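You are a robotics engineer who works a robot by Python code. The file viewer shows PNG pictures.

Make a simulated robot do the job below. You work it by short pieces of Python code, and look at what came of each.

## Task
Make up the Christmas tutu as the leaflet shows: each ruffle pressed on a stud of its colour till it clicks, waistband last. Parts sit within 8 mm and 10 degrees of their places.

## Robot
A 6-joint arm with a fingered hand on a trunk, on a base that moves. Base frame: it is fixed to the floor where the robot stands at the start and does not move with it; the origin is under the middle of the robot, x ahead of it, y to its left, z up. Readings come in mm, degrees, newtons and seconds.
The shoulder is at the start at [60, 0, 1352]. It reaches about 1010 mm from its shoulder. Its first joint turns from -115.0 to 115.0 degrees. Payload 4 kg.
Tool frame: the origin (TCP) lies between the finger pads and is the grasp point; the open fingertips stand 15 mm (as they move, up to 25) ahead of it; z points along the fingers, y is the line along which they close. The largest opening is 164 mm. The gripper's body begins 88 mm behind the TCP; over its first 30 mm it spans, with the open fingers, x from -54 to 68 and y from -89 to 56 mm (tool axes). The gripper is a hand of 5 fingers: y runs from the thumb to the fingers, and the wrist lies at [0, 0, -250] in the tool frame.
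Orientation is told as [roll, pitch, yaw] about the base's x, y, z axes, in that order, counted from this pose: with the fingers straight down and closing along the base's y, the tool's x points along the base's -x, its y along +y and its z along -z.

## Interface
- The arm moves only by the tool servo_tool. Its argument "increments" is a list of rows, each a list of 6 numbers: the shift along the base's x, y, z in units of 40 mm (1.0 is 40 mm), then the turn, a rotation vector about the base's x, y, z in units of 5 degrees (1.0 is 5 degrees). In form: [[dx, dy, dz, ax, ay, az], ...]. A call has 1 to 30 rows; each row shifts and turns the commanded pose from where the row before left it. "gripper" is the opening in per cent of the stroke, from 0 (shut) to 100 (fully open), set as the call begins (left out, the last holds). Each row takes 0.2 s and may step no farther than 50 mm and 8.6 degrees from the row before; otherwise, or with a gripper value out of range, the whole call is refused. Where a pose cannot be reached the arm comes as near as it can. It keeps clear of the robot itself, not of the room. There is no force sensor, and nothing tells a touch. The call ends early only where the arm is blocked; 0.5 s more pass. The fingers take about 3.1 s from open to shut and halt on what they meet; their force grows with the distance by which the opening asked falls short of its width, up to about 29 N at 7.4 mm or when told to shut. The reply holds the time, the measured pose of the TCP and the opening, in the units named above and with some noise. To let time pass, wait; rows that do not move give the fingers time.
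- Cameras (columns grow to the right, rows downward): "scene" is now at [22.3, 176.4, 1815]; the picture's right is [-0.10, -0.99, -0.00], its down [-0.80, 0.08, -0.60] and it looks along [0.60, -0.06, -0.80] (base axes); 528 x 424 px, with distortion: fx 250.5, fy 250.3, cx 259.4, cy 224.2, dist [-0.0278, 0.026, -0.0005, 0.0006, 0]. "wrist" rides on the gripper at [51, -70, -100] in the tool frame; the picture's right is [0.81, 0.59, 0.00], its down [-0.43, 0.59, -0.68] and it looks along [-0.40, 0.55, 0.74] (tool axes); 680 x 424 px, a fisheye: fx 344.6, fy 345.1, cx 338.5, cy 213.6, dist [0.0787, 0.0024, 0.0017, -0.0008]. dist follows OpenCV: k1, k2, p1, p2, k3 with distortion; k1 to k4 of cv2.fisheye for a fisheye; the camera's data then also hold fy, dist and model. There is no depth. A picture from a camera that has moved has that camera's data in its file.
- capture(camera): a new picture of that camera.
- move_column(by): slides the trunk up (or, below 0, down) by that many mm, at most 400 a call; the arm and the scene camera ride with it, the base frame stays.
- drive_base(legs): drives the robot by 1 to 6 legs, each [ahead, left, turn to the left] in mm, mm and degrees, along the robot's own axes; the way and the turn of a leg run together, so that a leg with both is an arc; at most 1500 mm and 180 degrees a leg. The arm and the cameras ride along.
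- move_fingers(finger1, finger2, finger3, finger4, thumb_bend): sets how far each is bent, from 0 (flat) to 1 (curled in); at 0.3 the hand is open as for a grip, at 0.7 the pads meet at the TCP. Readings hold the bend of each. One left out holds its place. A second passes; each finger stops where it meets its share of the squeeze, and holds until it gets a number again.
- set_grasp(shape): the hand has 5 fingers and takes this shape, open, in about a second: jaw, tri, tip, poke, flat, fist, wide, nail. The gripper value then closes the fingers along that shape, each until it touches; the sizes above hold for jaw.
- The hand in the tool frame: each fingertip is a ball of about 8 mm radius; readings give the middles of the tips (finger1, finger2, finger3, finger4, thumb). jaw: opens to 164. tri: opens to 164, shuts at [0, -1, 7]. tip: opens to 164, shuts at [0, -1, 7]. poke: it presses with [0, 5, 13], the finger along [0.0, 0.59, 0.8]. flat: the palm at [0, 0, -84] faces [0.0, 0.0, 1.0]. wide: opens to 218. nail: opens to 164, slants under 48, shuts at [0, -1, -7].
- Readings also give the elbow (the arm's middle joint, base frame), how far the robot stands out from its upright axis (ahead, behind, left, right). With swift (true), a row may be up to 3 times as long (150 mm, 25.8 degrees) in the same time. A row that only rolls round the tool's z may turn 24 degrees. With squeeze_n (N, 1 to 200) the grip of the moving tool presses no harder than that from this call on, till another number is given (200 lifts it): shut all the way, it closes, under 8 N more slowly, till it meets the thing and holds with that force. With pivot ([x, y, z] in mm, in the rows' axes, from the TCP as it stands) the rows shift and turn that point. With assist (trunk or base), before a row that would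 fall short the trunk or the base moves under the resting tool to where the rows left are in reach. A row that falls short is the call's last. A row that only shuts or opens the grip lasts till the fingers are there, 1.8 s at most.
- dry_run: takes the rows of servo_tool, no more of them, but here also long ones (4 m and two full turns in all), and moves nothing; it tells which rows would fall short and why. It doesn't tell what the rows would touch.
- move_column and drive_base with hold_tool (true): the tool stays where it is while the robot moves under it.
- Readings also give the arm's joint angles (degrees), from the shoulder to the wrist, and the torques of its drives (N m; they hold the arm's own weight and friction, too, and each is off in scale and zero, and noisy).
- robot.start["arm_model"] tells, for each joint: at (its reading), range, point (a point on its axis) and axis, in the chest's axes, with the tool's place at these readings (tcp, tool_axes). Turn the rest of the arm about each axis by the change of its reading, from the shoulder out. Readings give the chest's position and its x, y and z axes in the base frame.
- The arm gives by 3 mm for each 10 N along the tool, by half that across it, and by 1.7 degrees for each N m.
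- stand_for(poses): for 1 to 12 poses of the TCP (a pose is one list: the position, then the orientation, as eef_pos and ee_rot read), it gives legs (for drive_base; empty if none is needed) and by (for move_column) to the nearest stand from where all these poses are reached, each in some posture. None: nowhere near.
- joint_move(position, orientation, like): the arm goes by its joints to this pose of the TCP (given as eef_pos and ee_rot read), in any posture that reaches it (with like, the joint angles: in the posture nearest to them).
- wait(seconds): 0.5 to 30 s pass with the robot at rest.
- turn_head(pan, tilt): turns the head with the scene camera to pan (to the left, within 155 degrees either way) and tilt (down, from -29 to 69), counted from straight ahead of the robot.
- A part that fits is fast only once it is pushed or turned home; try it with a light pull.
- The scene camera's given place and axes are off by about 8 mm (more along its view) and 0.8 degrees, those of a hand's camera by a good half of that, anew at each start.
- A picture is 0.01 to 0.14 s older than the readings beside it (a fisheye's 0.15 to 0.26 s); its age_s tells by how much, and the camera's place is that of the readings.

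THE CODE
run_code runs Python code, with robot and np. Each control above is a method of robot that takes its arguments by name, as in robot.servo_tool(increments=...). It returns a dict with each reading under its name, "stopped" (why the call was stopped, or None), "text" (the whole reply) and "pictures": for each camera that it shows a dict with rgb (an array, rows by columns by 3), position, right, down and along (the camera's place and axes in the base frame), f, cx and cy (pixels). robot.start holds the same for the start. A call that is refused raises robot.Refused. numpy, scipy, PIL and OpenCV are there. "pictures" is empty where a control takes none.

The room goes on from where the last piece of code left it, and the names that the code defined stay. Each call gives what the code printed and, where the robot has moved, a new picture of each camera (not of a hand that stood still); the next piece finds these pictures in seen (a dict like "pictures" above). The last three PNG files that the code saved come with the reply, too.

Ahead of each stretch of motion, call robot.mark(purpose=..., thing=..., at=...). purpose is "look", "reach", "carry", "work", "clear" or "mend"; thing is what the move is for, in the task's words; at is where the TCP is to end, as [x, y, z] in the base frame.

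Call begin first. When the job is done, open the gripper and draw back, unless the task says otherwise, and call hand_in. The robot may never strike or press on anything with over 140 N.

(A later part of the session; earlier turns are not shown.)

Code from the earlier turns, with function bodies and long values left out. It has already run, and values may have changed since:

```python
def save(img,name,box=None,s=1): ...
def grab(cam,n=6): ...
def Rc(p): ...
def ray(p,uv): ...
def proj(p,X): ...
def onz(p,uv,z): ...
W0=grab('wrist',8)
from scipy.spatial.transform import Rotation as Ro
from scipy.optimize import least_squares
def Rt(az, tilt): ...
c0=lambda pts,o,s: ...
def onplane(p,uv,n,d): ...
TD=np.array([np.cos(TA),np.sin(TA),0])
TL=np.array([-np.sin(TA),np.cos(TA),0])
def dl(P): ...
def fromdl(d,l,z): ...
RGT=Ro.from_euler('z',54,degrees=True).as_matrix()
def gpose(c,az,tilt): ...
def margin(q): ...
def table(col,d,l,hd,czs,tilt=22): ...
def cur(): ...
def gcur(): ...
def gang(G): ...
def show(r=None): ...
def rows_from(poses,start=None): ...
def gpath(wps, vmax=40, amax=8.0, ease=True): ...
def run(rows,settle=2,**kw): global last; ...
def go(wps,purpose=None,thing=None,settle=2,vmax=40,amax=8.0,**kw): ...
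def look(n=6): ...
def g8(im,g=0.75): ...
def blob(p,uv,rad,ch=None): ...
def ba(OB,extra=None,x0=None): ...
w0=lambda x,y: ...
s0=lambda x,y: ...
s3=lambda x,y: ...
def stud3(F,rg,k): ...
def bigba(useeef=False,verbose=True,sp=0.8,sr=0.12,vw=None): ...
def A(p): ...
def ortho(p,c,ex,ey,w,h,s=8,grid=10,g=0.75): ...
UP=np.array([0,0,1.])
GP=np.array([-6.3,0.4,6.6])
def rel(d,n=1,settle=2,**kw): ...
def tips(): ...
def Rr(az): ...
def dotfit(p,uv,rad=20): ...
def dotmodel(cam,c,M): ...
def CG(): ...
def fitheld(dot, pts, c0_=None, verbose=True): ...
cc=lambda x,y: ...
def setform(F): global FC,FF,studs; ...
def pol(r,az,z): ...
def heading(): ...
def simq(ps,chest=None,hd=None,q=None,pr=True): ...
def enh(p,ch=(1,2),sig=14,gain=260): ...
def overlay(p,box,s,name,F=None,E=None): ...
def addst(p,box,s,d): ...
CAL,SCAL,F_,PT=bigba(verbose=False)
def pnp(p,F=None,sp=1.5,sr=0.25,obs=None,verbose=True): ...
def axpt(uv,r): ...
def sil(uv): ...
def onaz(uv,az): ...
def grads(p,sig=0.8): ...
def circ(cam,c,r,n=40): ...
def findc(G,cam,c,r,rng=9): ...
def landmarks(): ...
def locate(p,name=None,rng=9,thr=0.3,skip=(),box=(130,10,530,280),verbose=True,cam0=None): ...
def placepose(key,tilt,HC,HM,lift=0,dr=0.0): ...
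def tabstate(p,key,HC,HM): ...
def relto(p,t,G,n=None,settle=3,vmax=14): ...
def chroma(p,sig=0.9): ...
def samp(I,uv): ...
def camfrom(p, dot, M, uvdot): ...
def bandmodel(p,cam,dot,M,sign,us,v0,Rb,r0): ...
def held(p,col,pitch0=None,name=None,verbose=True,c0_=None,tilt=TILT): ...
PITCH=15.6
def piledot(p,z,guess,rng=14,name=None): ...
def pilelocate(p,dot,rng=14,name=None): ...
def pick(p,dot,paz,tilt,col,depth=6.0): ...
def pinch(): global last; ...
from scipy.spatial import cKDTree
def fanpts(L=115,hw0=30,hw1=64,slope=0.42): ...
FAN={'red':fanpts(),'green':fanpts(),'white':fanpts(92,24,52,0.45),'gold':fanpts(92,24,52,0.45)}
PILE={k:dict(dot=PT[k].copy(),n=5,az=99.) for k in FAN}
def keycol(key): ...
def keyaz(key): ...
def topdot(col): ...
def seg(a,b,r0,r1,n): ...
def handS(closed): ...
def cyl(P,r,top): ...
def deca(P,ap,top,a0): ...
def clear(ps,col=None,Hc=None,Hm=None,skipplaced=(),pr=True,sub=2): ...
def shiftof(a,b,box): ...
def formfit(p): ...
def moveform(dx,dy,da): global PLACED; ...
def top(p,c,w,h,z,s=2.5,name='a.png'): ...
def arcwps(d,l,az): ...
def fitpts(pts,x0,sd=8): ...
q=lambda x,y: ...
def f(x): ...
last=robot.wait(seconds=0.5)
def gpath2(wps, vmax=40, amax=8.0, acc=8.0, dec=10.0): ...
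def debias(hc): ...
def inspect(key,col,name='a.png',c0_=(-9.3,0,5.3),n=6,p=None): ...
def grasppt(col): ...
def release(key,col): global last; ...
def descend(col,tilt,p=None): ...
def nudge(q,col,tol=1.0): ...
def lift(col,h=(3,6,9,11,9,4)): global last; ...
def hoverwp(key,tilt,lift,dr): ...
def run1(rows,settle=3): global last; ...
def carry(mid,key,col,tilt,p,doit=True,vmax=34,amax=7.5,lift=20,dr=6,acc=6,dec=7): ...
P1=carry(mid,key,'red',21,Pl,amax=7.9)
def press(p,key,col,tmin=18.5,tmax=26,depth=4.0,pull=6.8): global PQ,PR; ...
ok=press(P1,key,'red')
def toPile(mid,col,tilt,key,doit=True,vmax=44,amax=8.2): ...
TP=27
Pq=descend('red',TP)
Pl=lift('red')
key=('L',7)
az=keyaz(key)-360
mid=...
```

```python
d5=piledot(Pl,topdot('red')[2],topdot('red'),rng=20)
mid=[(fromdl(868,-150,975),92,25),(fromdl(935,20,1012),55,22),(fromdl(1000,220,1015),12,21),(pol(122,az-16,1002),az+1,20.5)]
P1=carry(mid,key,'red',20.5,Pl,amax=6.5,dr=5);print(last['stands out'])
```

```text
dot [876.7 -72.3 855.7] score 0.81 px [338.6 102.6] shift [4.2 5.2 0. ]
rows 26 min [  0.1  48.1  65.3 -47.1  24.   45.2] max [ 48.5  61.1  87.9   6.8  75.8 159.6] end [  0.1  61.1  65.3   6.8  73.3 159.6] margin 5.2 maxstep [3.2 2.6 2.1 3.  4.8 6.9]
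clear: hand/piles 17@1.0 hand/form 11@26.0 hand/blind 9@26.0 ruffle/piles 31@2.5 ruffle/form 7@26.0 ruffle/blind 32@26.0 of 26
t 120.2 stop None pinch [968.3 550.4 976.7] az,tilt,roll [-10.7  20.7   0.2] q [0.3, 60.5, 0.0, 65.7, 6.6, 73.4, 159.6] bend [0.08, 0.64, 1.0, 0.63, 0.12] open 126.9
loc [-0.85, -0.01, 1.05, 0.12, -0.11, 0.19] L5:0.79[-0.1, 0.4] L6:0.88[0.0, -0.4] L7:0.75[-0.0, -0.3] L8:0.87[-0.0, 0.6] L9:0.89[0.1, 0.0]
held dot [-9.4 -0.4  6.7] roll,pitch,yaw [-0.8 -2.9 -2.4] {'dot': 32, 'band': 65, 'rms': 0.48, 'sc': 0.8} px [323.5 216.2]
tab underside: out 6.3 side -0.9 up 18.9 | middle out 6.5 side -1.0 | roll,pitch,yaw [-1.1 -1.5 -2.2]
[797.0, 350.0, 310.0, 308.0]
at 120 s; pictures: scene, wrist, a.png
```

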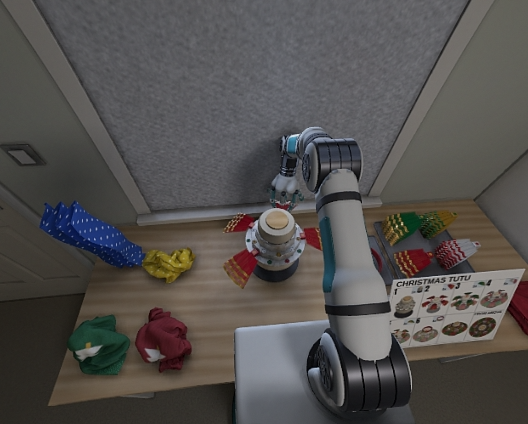

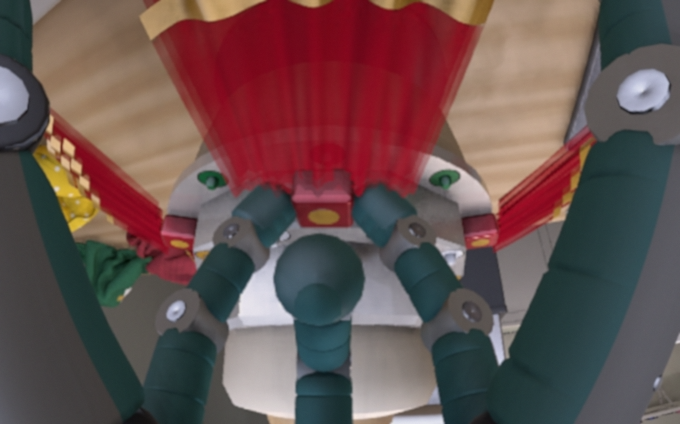

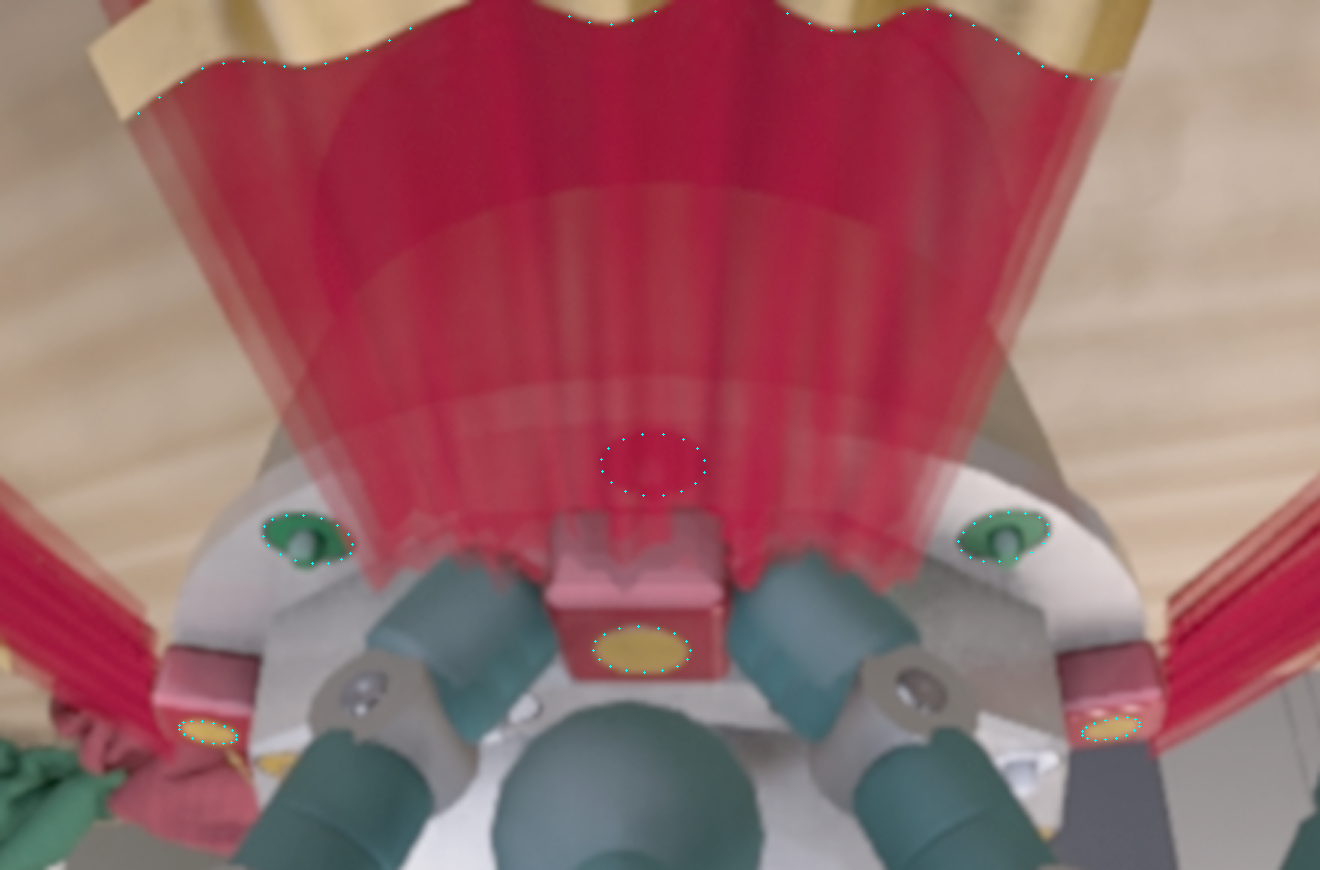

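```python
print(last['joint torques'])
ok=press(P1,key,'red');print(ok,last['stands out'],last['joint torques'])
```

```text
[-0.48, -25.58, -0.35, -7.94, 0.33, 0.1, 0.02]
loc [-0.2, 0.93, 0.81, 0.25, 0.1, -0.1] L5:0.80[0.0, 0.2] L6:0.84[-0.1, -0.1] L8:0.85[0.4, -0.4] L9:0.86[-0.3, 0.8]
held dot [-11.4  -1.2   5.5] roll,pitch,yaw [-0.5 -2.6 -2.6] {'dot': 32, 'band': 66, 'rms': 0.41, 'sc': 0.76} px [321.7 221.9]
tab underside: out -1.1 side -0.5 up -0.7 | middle out -1.2 side -0.4 | roll,pitch,yaw [ 0.5  0.4 -0.3]
pressed at tilt 19.1: hand sank 21.1 of 22.7 dtorque [ 1.3  4.3  0.   1.1 -0.6 -0.7  0. ]
loc [-0.99, 0.52, 0.97, 0.2, 0.15, -0.17] L5:0.80[-0.1, 0.2] L6:0.84[-0.0, -0.1] L8:0.83[0.4, -0.4] L9:0.86[-0.4, 0.8]
held dot [-9.8 -1.4  7.4] roll,pitch,yaw [-0.4 -2.5 -2.6] {'dot': 32, 'band': 65, 'rms': 0.44, 'sc': 0.78} px [321.1 215.6]
tab underside: out -1.0 side -0.4 up -0.6 | middle out -1.0 side -0.3 | roll,pitch,yaw [ 0.5  0.5 -0.4]
pulled 6.8: hand rose 2.4, tab rose 0.1 dtorque [ 0.9 -2.4  0.1 -0.8 -0.5  0.2  0.1]
True [786.0, 350.0, 310.0, 308.0] [0.4, -28.0, -0.22, -8.78, -0.13, 0.26, 0.11]
at 123 s; pictures: scene, wrist, b.png
```

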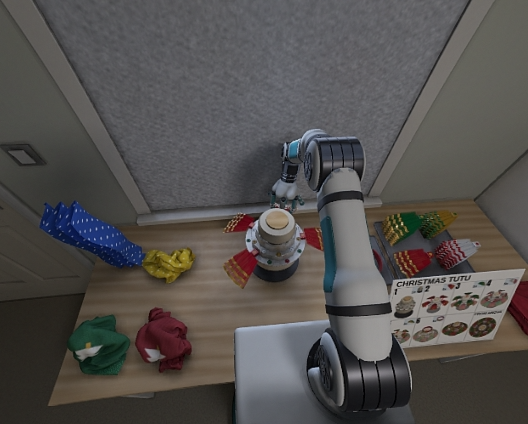

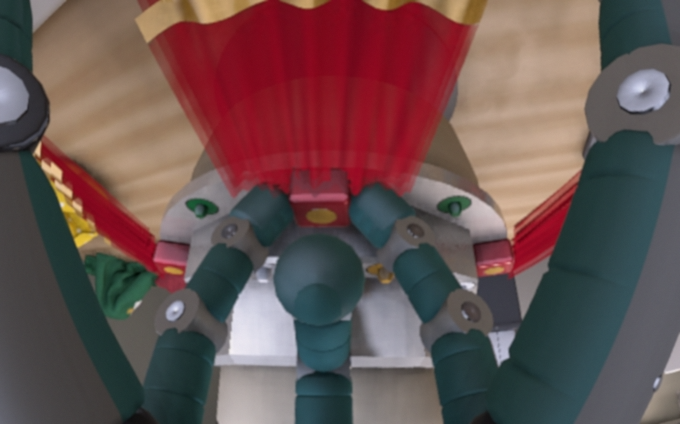

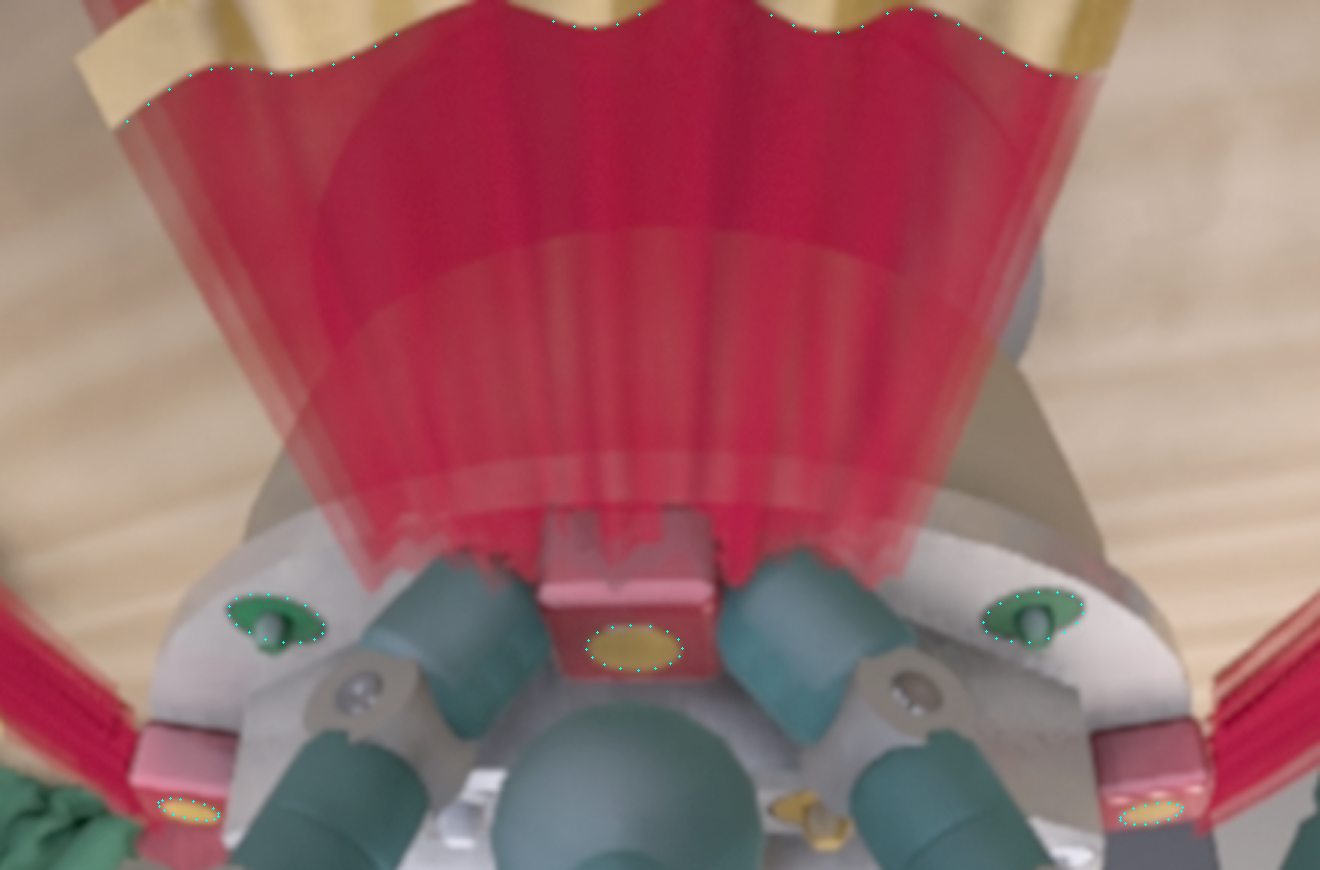

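```python
PILE['red']['dot']=np.array([876.7,-72.3,PILE['red']['dot'][2]])
release(key,'red')
az=keyaz(key)-360
mid=[(pol(118,az-18,1015),az+2,20),(fromdl(995,220,1020),12,21),(fromdl(930,20,1000),55,23),(fromdl(866,-150,935),92,26)]
toPile(mid,'red',TP,key)
Pp=look(6);d5=piledot(Pp,topdot('red')[2],topdot('red'),name='a.png')
save(ortho(Pp,d5,Rr(99)[:,1],-Rr(99)[:,0]*-1*-1,110,110,8),'b.png')
```

```text
rows 20 min [  0.5  50.1  69.  -49.3  23.2  48.6] max [ 48.2  63.8  87.8   7.2  75.3 161.1] end [ 48.2  63.8  79.6 -49.3  23.2  48.6] margin 5.7 maxstep [4.  4.  2.9 4.1 6.4 8.6]
clear: hand/piles 11@18.5 hand/form 4@0.5 hand/blind 14@0.5 of 20
t 129.7 stop None pinch [876.  -70.  879.6] az,tilt,roll [99.2 26.7 -0.1] q [48.3, 63.2, 0.0, 80.2, -48.9, 23.1, 48.1] bend [0.08, 0.6, 1.0, 0.6, 0.12] open 126.9
dot [869.6 -62.4 855.7] score 0.85 px [315.6 145.7] shift [-7.1  9.9  0. ]
at 130 s; pictures: scene, wrist, a.png, b.png
```

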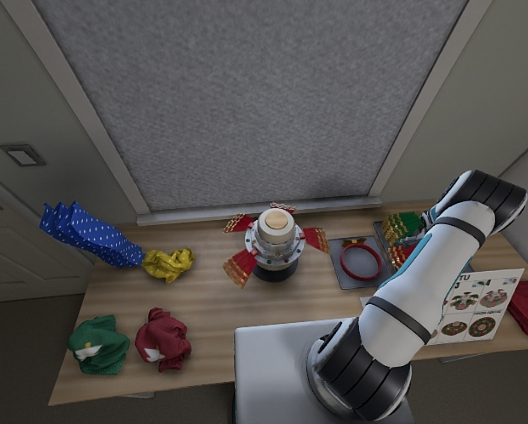

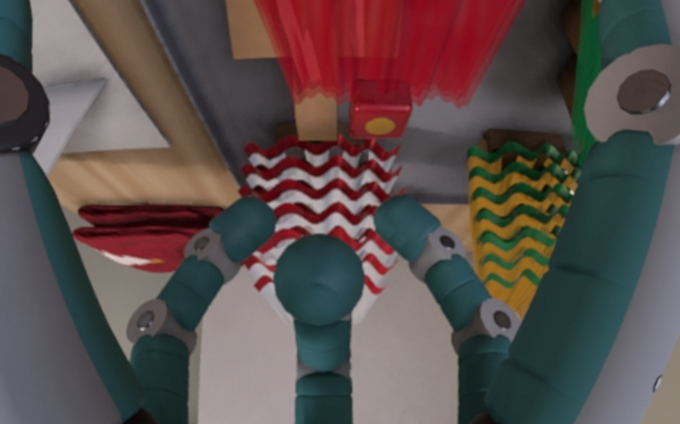

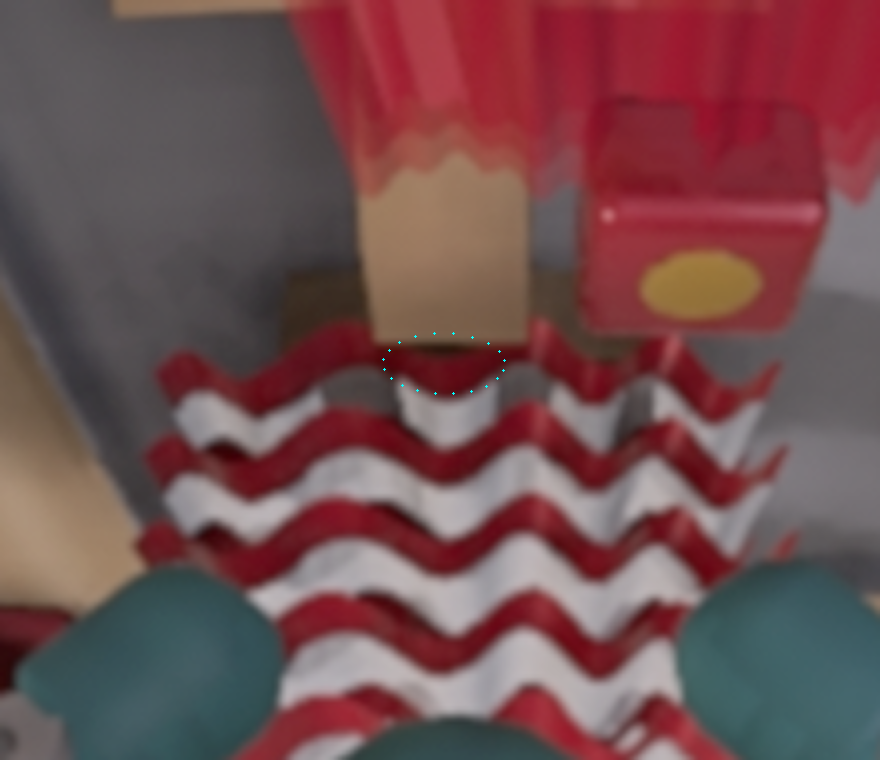

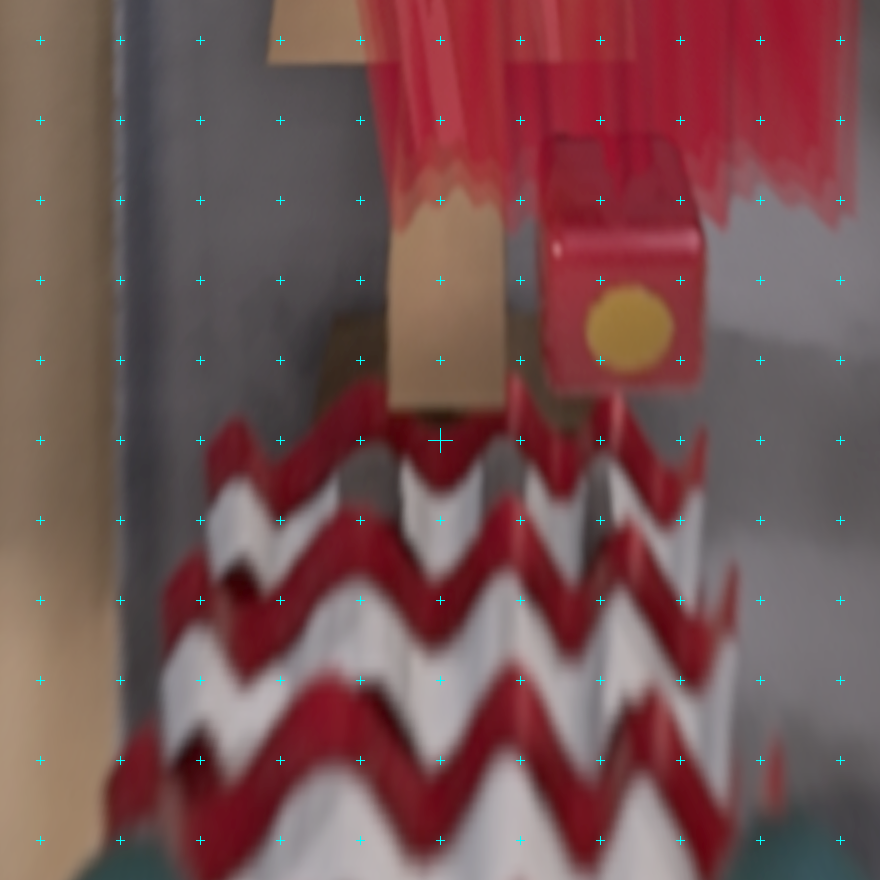

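```python
p=Pp;save(g8(p['rgb']),'a.png',(220,0,540,200),4.5)
cam=A(p);cam['position']=cam['position']+0.5*(p['tcp']+p['R']@[51,-70,-100]-p['position'])
zr=topdot('red')[2]-16.3
print('rib top z',zr,dl(onz(cam,[(298.5,140),(337,140),(296,105),(337,105)],zr)))
print('orig dot',dl([872.6,-77.5,0]))
S6=grab('scene',8);save(g8(S6['rgb']),'c.png',(370,200,480,290),10)
print(dotfit(p,(380,126),18))
```

```text
rib top z 839.4 [[ 843.4 -206.   839.4]
 [ 861.6 -205.6  839.4]
 [ 844.1 -179.8  839.4]
 [ 860.7 -179.5  839.4]]
orig dot [[ 852.8 -200.4    0. ]]
[379.6 125.9  15.3   8.7]
at 130 s; pictures: a.png, c.png
```

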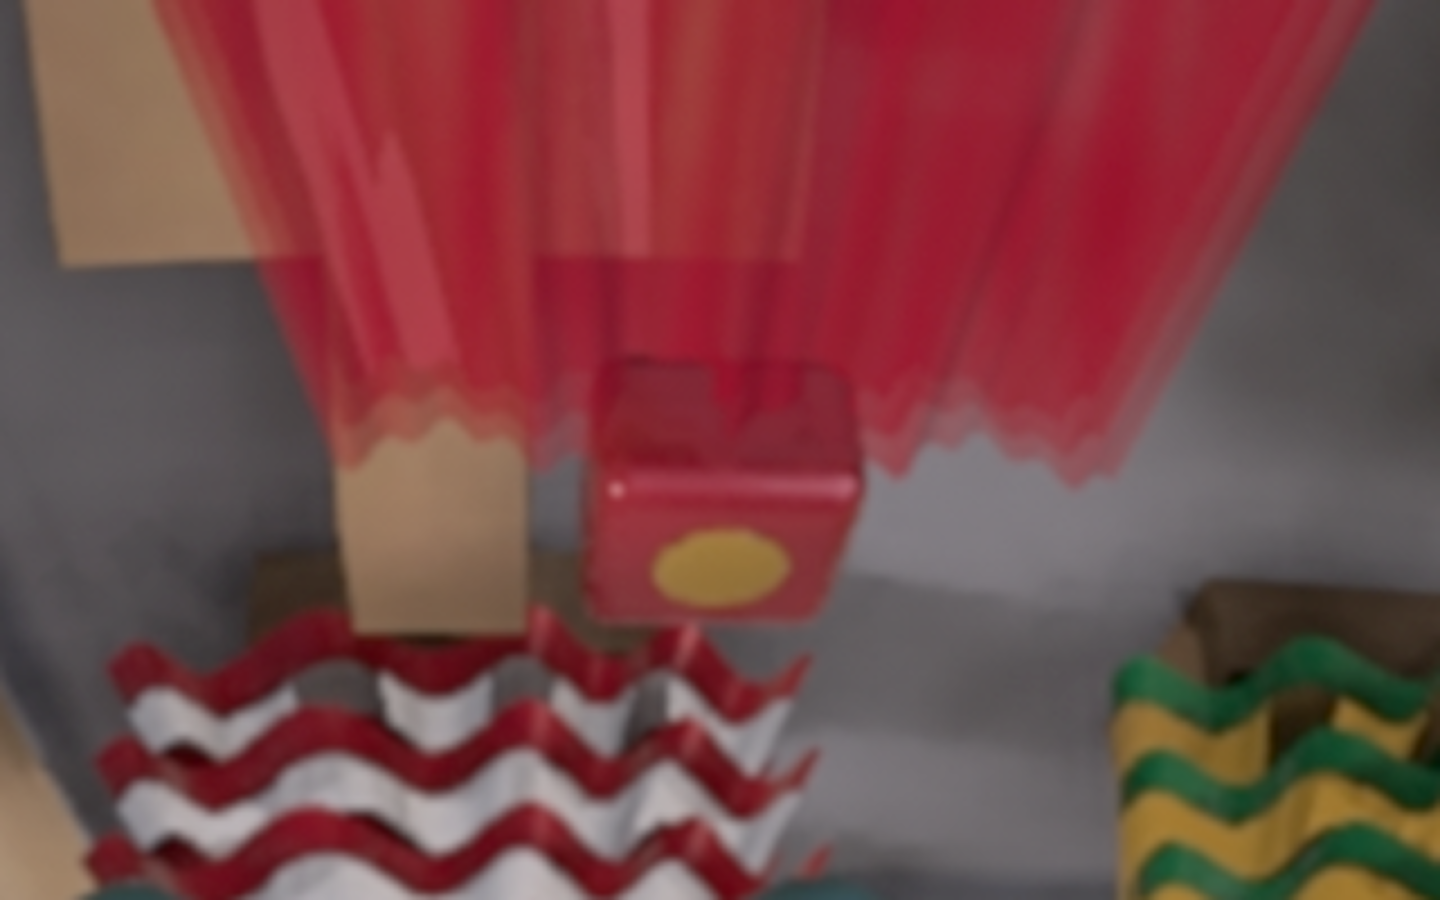

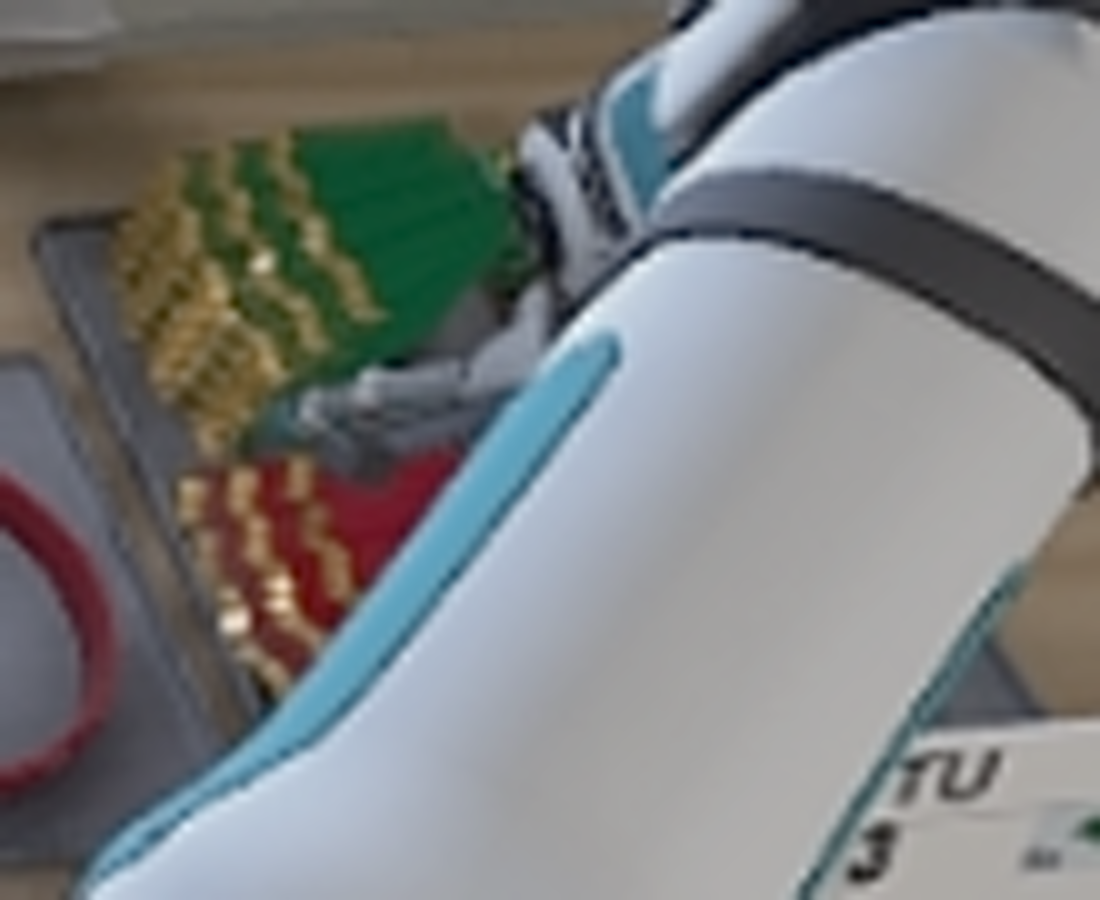

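```python
q=lambda x,y:c0([(x,y)],[220,0],4.5)[0]
# tab outline from the known pile picture, for the model
def tabmodel(camx,dot,M,uvs,z): return [((onplane(camx,u,M[:,2],M[:,2]@dot+z)[0]-dot)@M).round(1).tolist() for u in uvs]
df=dotfit(p,(380,126),18)
pts=[(np.array([11.5,-32,5]),q(346,470)),(np.array([11.5,32,5]),q(1105,482)),(np.array([-10,-10.3,1.2]),q(590,617)),(np.array([-10,10.3,1.2]),q(820,620)),(np.array([10.5,-10,15.3]),q(606,360)),(np.array([10.5,10,15.3]),q(838,364))]
def f(x):
    M=Rr(99)@Ro.from_rotvec(np.radians(x[3:])).as_matrix()
    return np.r_[np.concatenate([proj(cam,x[:3]+M@m)[0]-uv for m,uv in pts])/1.2,(dotmodel(cam,x[:3],M)-df*[1,1,1.0,0.97])/0.3]
s=least_squares(f,[895,-65,845,0,0,0]);print(dl(s.x[:3]),s.x[3:],s.fun,np.sqrt(np.diag(np.linalg.inv(s.jac.T@s.jac))))
for l_,r_ in [((355,630),(527,630)),((345,540),(527,540)),((337,460),(527,460)),((329,370),(528,370)),((321,265),(531,262))]:
    a,b=ray(cam,q(*l_))[0],ray(cam,q(*r_))[0];t=18/np.linalg.norm(a-b);print(dl(cam['position']+t*a),dl(cam['position']+t*b))
for z in (830,820,810): print('cross',dl(onz(cam,[q(63,267),q(797,258),q(25,0),q(828,0)],z)).tolist())
print(dl(cam['position']))
save(np.hstack([ortho(W0,PT['green']-9*TD-[0,0,85]+35*TL,-TL,-UP,130,110,6),ortho(W0,PT['white']-9*TD-[0,0,85]+35*TL,-TL,-UP,130,110,6)]),'a.png')
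```

```text
[[ 877.9 -181.9  847.9]] [-0.2  5.2 -1.7] [ 0.5 -3.2 -1.4 -3.1  2.  -0.8 -0.8 -1.   0.5 -0.1 -0.3 -0.  -0.1  2.   2.4 -1.5] [0.3 0.9 0.7 1.4 1.  1.8]
[[ 843.4 -205.8  839.3]] [[ 861.4 -206.1  838.8]]
[[ 843.1 -194.   836.3]] [[ 861.1 -194.4  835.8]]
[[ 842.8 -184.9  833.6]] [[ 860.8 -185.3  833. ]]
[[ 842.6 -175.4  830.9]] [[ 860.6 -175.8  830.3]]
[[ 842.5 -164.8  828.3]] [[ 860.5 -165.   827.5]]
cross [[820.6248717571771, -162.65789943440188, 830.0], [882.6535902404994, -160.76347567422735, 830.0], [823.3715129617157, -135.59875859702225, 830.0], [880.5637283651411, -135.05181176759683, 830.0]]
cross [[816.8972045918412, -172.21159461943648, 820.0], [885.2176279899096, -170.12501542587657, 820.0], [819.9224434586914, -142.40778754425406, 820.0], [882.9157869772447, -141.8053627340007, 820.0]]
cross [[813.1695374265054, -181.7652898044711, 810.0], [887.7816657393198, -179.48655517752582, 810.0], [816.4733739556671, -149.2168164914859, 810.0], [885.2678455893483, -148.5589137004046, 810.0]]
[[857.4 -68.5 928.6]]
at 130 s; pictures: a.png
```

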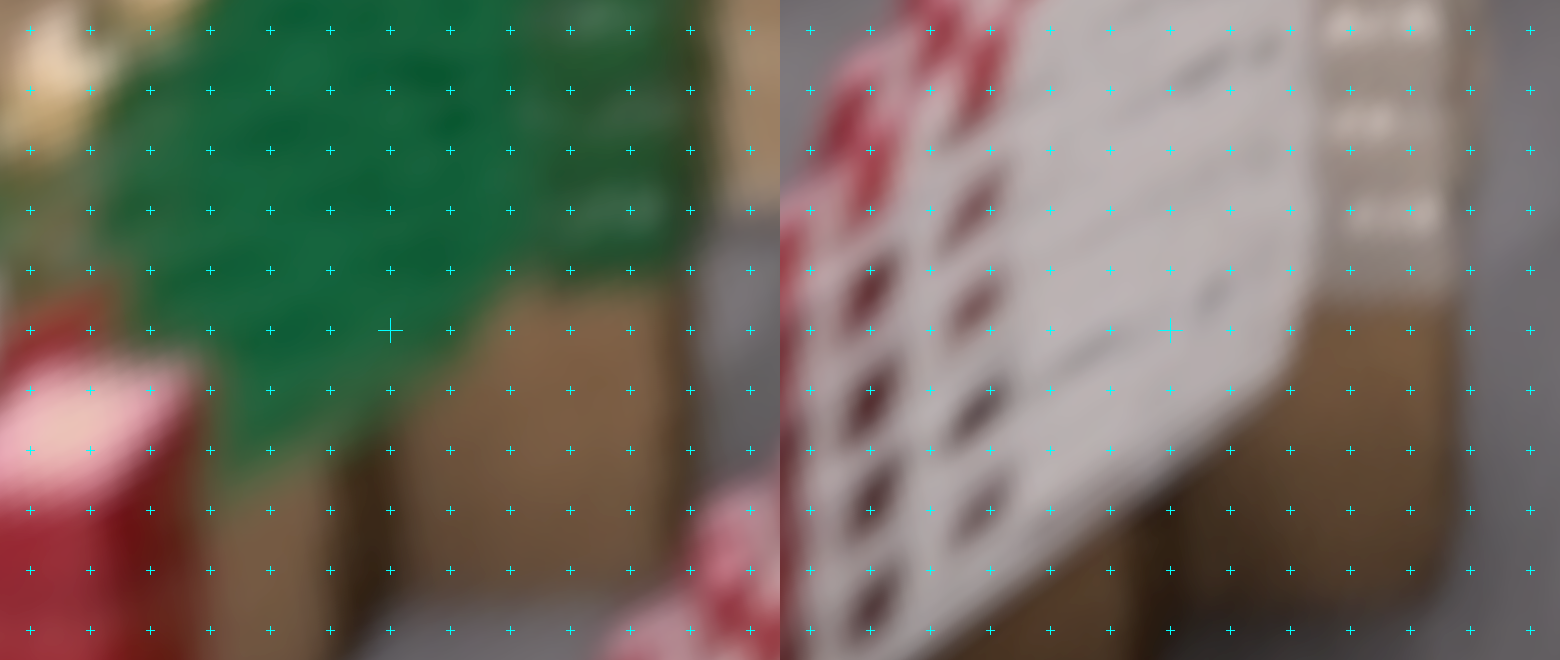

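```python
dot5=s.x[:3].copy();M5=Rr(99)@Ro.from_rotvec(np.radians(s.x[3:])).as_matrix();print(gang(M5))
def fanpts(L=115,hw0=31,hw1=60,slope=0.43,th=10):
    P=[[x,y,z] for x in(-11,0,11) for y in(-11,0,11) for z in(0.5,8,16)]
    for x in np.linspace(14,L,22):
        hw=hw0+(hw1-hw0)*(x-14)/(L-14)
        for y in np.linspace(-hw,hw,13):
            for dz in (0,th): P.append([x-y*y/(2*(x+104)),y,3+slope*(x-14)+dz])
    return np.array(P,float)
FAN['red']=FAN['green']=fanpts(117)
FAN['white']=FAN['gold']=fanpts(92,24,50,0.47)
gp=np.vstack([PILE['green']['dot']-[0,0,PITCH*i]+FAN['green']@Rr(99).T for i in range(5)]);TG=cKDTree(gp);TO=cKDTree((dot5+FAN['red']@M5.T)[27:])
wp_=np.vstack([PILE['white']['dot']-[0,0,PITCH*i]+FAN['white']@Rr(99).T for i in range(5)]);TW=cKDTree(wp_)
S=handS(False)
for az in (101,104,106,108,110):
  for tl in (15,18,21):
    c=dot5+M5@[3,0,5];pp,R=gpose(c,az,tl);P=pp+S[:,:3]@(R@RGT.T).T
    mg=min((TG.query(P+[0,0,h])[0]-S[:,3]).min() for h in (0,10,20,30))
    print(az,tl,'green %.1f own(idle) %.1f white %.1f'%(mg,(TO.query(P[45:75])[0]-S[45:75,3]).min(),(TW.query(P)[0]-S[:,3]).min()))
c,G=gcur();print(dl(c),dl(last['eef_pos']+np.array(last['fingertips'])@cur()[1].T))
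```

```text
(np.float64(100.69304144928216), np.float64(-5.219630594896996), np.float64(0.23786628456437908))
101 15 green 6.4 own(idle) 13.5 white 59.1
101 18 green 6.5 own(idle) 9.0 white 61.9
101 21 green 6.1 own(idle) 5.1 white 64.7
104 15 green 12.1 own(idle) 12.2 white 59.2
104 18 green 12.0 own(idle) 7.2 white 62.0
104 21 green 11.3 own(idle) 2.3 white 64.8
106 15 green 15.9 own(idle) 12.4 white 59.3
106 18 green 15.7 own(idle) 7.3 white 62.1
106 21 green 14.9 own(idle) 2.2 white 64.9
108 15 green 19.7 own(idle) 13.1 white 59.4
108 18 green 19.5 own(idle) 8.2 white 62.2
108 21 green 18.6 own(idle) 3.4 white 64.9
110 15 green 23.6 own(idle) 12.9 white 59.5
110 18 green 23.3 own(idle) 7.7 white 62.3
110 21 green 22.5 own(idle) 2.4 white 64.2
[[ 857.2 -193.5  879.6]] [[ 923.1  -95.9  849.4]
 [ 883.7 -194.4  880.2]
 [ 856.  -144.5  915.6]
 [ 830.1 -196.4  881. ]
 [ 781.   -88.1  852.8]]
at 130 s; pictures: none, as the robot has not moved
```

```python
Rg=Rc(cam)@Rc(CG()).T;tg=cam['position']-Rg@CG()['position'];off=np.array(last['eef_pos'])-tg;print(off)
c=dot5+M5@[3.3,0,5.0]+off
ps=gpath2([(c+[0,0,24],104,17),(c,104,17)],vmax=14,amax=5,acc=8,dec=6);simq(ps)
robot.mark(purpose='mend',thing='red ruffle',at=[float(v) for v in ps[-1][0]])
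run1(rows_from(ps));show()
Pq=look(4);hc,hm=held(Pq,'red',c0_=[-10.5,0.4,3.5]);Pq['g']=hm.T@(GP-debias(hc));print(Pq['g'],tips())
save(g8(Pq['rgb']),'b.png',None,2)
```

```text
[0.4 0.4 0. ]
rows 6 min [ 48.3  63.7  70.3 -42.7  23.6  16.9] max [ 48.7  69.6  78.9 -20.9  28.8  41.3] end [ 48.7  69.6  70.3 -21.4  27.8  17.5] margin 52.2 maxstep [ 0.2  1.8  3.5 12.5  3.  14. ]
t 132.0 stop None pinch [895.2 -52.  843.5] az,tilt,roll [103.8  17.4   0. ] q [48.6, 69.1, 0.0, 71.1, -22.5, 27.3, 18.7] bend [0.08, 0.59, 1.0, 0.6, 0.12] open 126.9
held dot [-13.1   2.2   7.4] roll,pitch,yaw [ 2.9 -1.4  5.3] {'dot': 32, 'band': 66, 'rms': 0.58, 'sc': 0.73} px [330.3 221.7]
[ 5.6 -2.3  2.2] [[ -9.4  28.3   6.8]
 [ -9.  -26.7   6.5]]
at 132 s; pictures: scene, wrist, b.png
```

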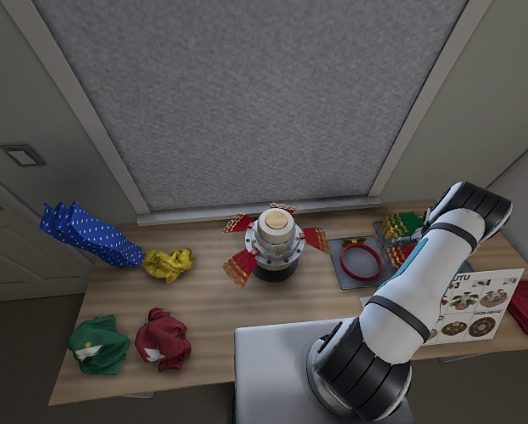

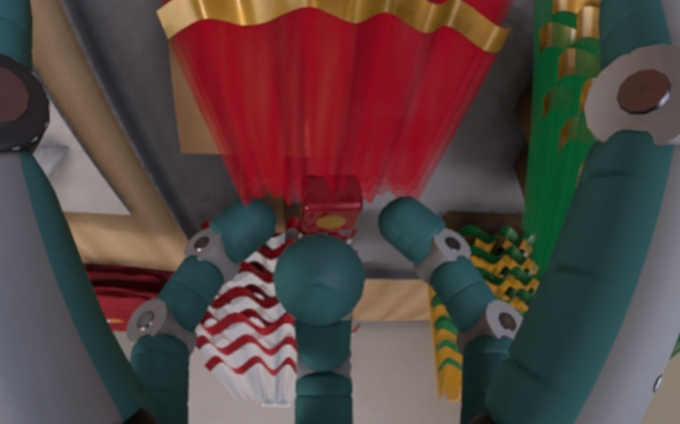

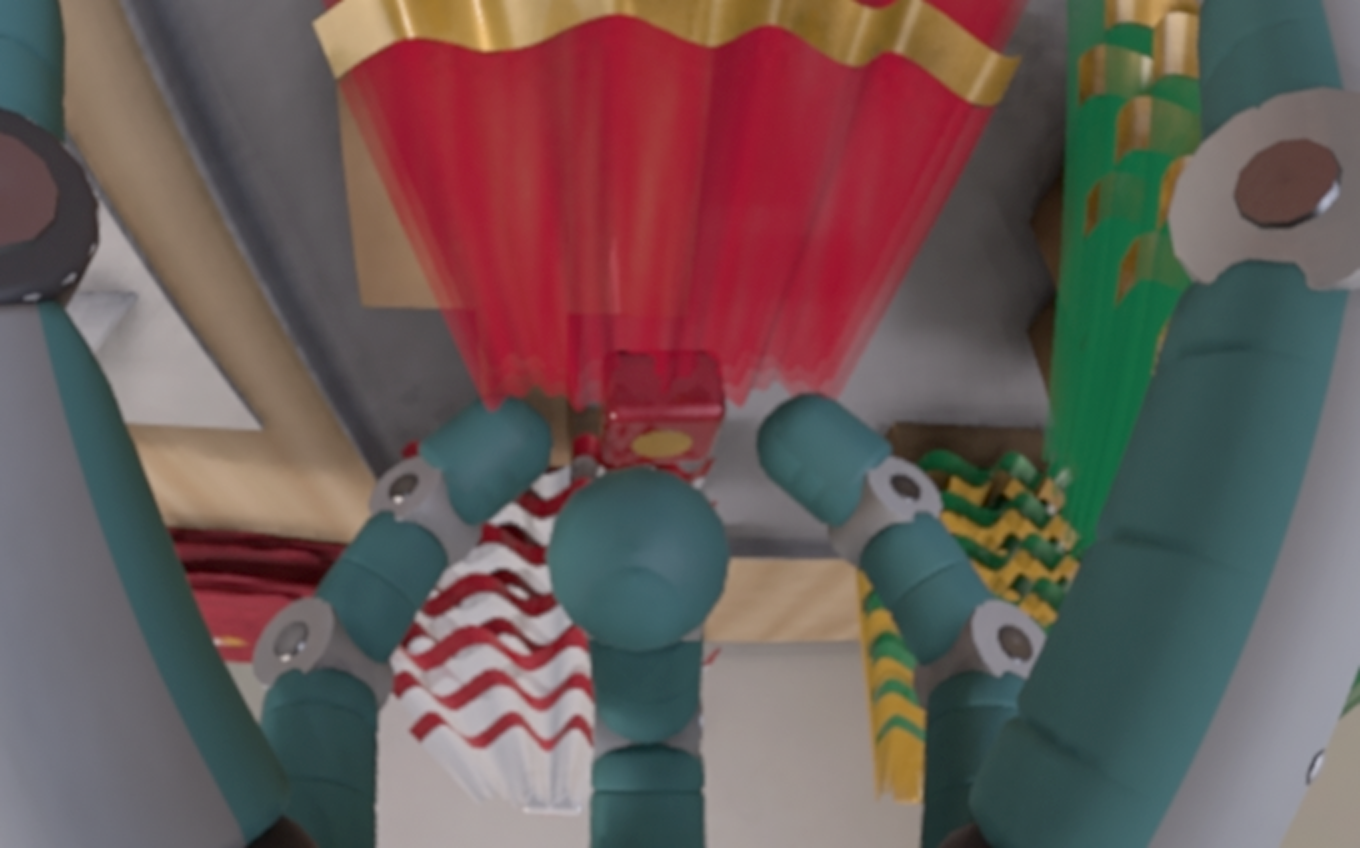

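```python
c,G=gcur();d=G@hm@(np.array([3.2,0,5.0])-Pq['g']);print(d)
run1([[*(float(v) for v in d/40),0,0,-1.2/5]],2);show()
Pq=look(4);hc,hm=held(Pq,'red',c0_=[-11,0.4,4.5]);Pq['g']=hm.T@(GP-debias(hc));print(Pq['g'],tips())
if Pq['g'][2]>3.8:
    Pl=lift('red',h=(3,6,9,12,14,12,7,3));save(g8(Pl['rgb']),'b.png',None,2)
```

```text
[ 2.4 -1.9 -3. ]
t 133.1 stop None pinch [895.5 -52.8 843.1] az,tilt,roll [102.8  17.6  -0.5] q [48.4, 69.8, 0.0, 69.7, -23.2, 28.5, 20.4] bend [0.08, 0.6, 1.0, 0.6, 0.12] open 126.9
held dot [-10.8   0.9   6.7] roll,pitch,yaw [ 0.2 -1.6  2.8] {'dot': 32, 'band': 66, 'rms': 0.39, 'sc': 0.78} px [327.  218.8]
[ 3.4 -0.7  2. ] [[ -8.2  25.3   7. ]
 [ -8.1 -25.4   7.3]]
at 133 s; pictures: scene, wrist
```

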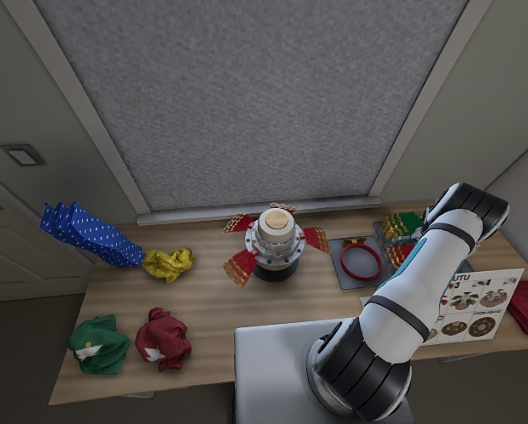

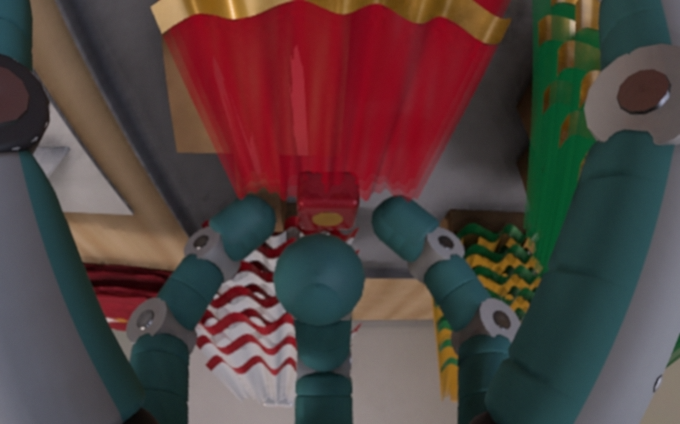

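```python
print(last['joint torques'])
rel(np.array([0,0,2.4])-1.0*TL,settle=0)
last=robot.move_fingers(finger2=0.633,finger4=0.633);show();print(tips())
c,G=gcur();pv=[float(v) for v in c-np.array(last['eef_pos'])]
rows=[[*(float(v) for v in (TD*a+[0,0,z])/40),0,0,y/5] for a,z,y in ((3,0,2),(4,0,2.5),(3,-0.5,2),(1.2,-1.5,0.5),(0,-1.7,0))]
last=robot.servo_tool(increments=rows+[[0.]*6]*3,pivot=pv);show();print(last['joint torques'])
Pq=look(4);hc,hm=held(Pq,'red',c0_=[-10.5,0.4,4]);Pq['g']=hm.T@(GP-debias(hc));print(Pq['g'],tips())
save(g8(Pq['rgb']),'b.png',None,2)
```

```text
[-1.34, -19.88, -0.69, -6.68, 0.22, -0.84, 0.14]
t 135.1 stop None pinch [896.6 -53.3 842.3] az,tilt,roll [102.9  17.4   0. ] q [48.6, 69.7, 0.0, 69.8, -22.3, 28.1, 19.4] bend [0.08, 0.63, 1.0, 0.63, 0.12] open 126.9
[[ -6.5  21.7   7.7]
 [ -9.2 -21.8   6.4]]
t 136.9 stop None pinch [908.  -52.7 837.2] az,tilt,roll [109.5  17.2  -0.2] q [48.6, 70.7, 0.0, 68.5, -19.2, 27.2, 10.1] bend [0.08, 0.63, 1.0, 0.63, 0.12] open 126.9
[-0.63, -24.94, -0.32, -7.55, 0.12, -0.48, 0.12]
held dot [-10.4  -0.4   1.4] roll,pitch,yaw [ 0.3 -2.4  4.3] {'dot': 25, 'band': 66, 'rms': 0.34, 'sc': 0.48} px [323.4 227.2]
[1.2 0.7 6.7] [[ -6.5  21.7   7.7]
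 [ -6.1 -20.8   6.1]]
at 137 s; pictures: scene, wrist, b.png
```

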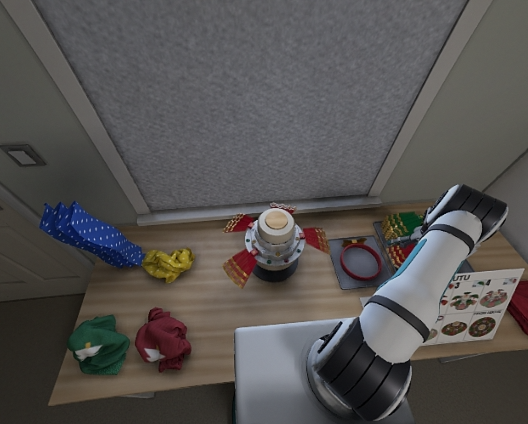

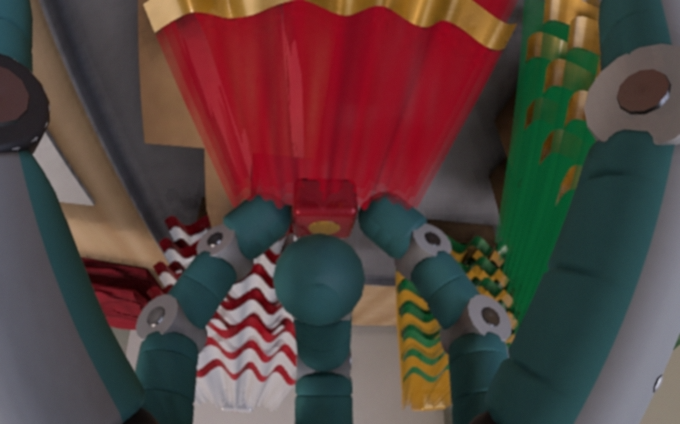

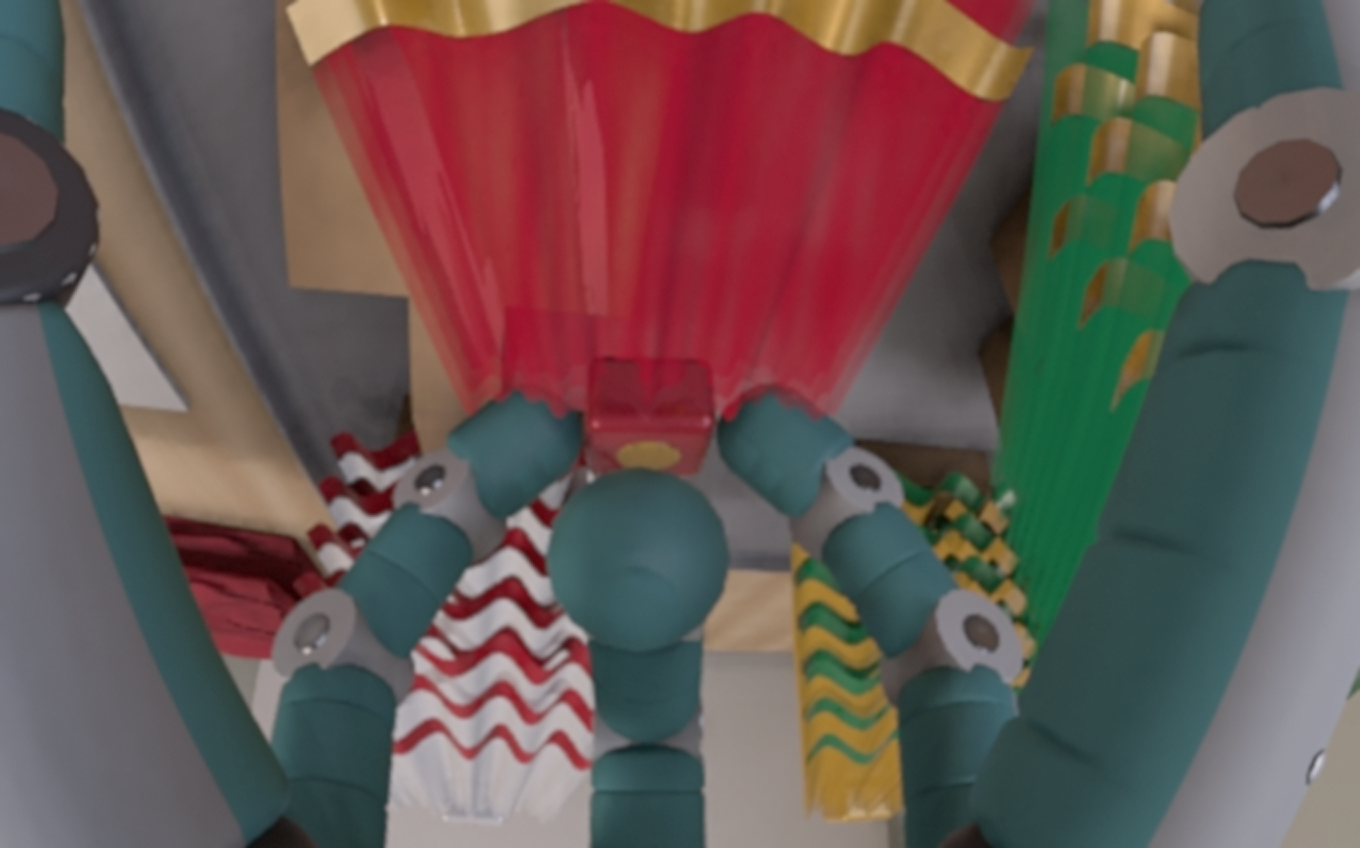

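```python
c,G=gcur();pv=[float(v) for v in c-np.array(last['eef_pos'])];az_,tl_,_=gang(G)
rv=np.degrees(Ro.from_matrix(Rt(az_-1,tl_+3)@Rt(az_,tl_).T).as_rotvec());d=Rr(az_)[:,0]*1.3+[0,0,0.8]
last=robot.servo_tool(increments=[[float(v) for v in np.r_[d/40,rv/5]],[0.]*6],pivot=pv);show()
Pl=lift('red',h=(3,6,9,12,14,14,12,7,3));save(g8(Pl['rgb']),'b.png',None,2);show()
key=('L',3);az=keyaz(key);print(az)
for ti in (19,):
    mid=[(fromdl(880,-120,985),118,20),(fromdl(860,60,1015),150,19),(fromdl(815,230,1020),180,19),(pol(140,az+14,1005),az-2,ti)]
    h=hoverwp(key,ti,20,6);ps=gpath2(mid+[h],vmax=34,amax=7,acc=6,dec=7);Q=simq(ps);print(Q)
```

```text
t 137.7 stop None pinch [907.4 -50.5 840.5] az,tilt,roll [108.7  20.1  -0.3] q [47.8, 69.8, 0.0, 71.2, -26.7, 24.1, 18.7] bend [0.08, 0.63, 1.0, 0.63, 0.12] open 126.9
pinch [[-4.8, 18.2, 11.2], [-5.3, -17.2, 10.7]] [0.08, 0.63, 1.0, 0.63, 0.12]
held dot [-9.8  0.   7.9] roll,pitch,yaw [ 0.9 -3.8  1.8] {'dot': 32, 'band': 66, 'rms': 0.28, 'sc': 0.76} px [324.7 214.6]
t 141.7 stop None pinch [906.5 -51.2 918.3] az,tilt,roll [108.6  20.2   0. ] q [47.9, 59.6, 0.0, 77.6, -23.3, 27.2, 15.1] bend [0.08, 0.63, 1.0, 0.63, 0.12] open 126.9
205.4365055977384
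rows 24 min [  -0.9   11.6   77.8  -23.3    6.6 -186.8] max [ 47.7  59.5 149.4 135.1  27.3  14.9] end [  -0.9   20.6  146.5  135.1    7.5 -186.8] margin -14.8 maxstep [ 5.3  4.7  6.7 17.1  2.7 15.9]
[[  47.7   59.5   77.8  -23.3   27.3   14.9]
 [  47.5   57.8   79.6  -23.1   27.    14.2]
 [  47.3   55.2   82.5  -22.7   26.5   12.8]
 [  46.9   51.6   86.4  -22.    25.8   10.6]
 [  46.2   47.1   91.6  -20.9   24.6    7.3]
 [  45.1   42.5   98.3  -19.5   21.9    2.4]
 [  43.9   38.4  104.3  -17.3   19.3   -3.7]
 [  42.4   34.8  109.8  -14.2   16.9  -10.7]
 [  40.9   31.6  114.9  -10.2   14.8  -18.7]
 [  39.2   28.6  119.6   -5.2   12.9  -27.6]
 [  37.4   25.7  124.3    1.    11.1  -37.7]
 [  35.7   22.9  128.9    9.4    9.4  -49.9]
 [  34.    20.1  133.5   20.3    8.2  -64.4]
 [  32.    17.5  137.7   32.6    7.5  -80.3]
 [  29.4   15.1  141.5   44.6    7.2  -95.3]
 [  26.1   13.3  144.5   54.1    7.2 -107.1]
 [  22.3   12.1  146.7   62.4    7.4 -117.7]
 [  18.    11.6  148.3   70.5    7.7 -128. ]
 [  13.2   11.8  149.3   78.9    7.7 -137.5]
 [   8.    12.9  149.4   89.1    7.2 -146.6]
 [   3.7   15.2  148.7  105.2    6.6 -160.3]
 [   1.1   18.   147.6  122.3    6.9 -175.7]
 [  -0.3   19.9  146.9  131.8    7.3 -184.1]
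 [  -0.9   20.6  146.5  135.1    7.5 -186.8]]
at 142 s; pictures: scene, wrist, b.png
```

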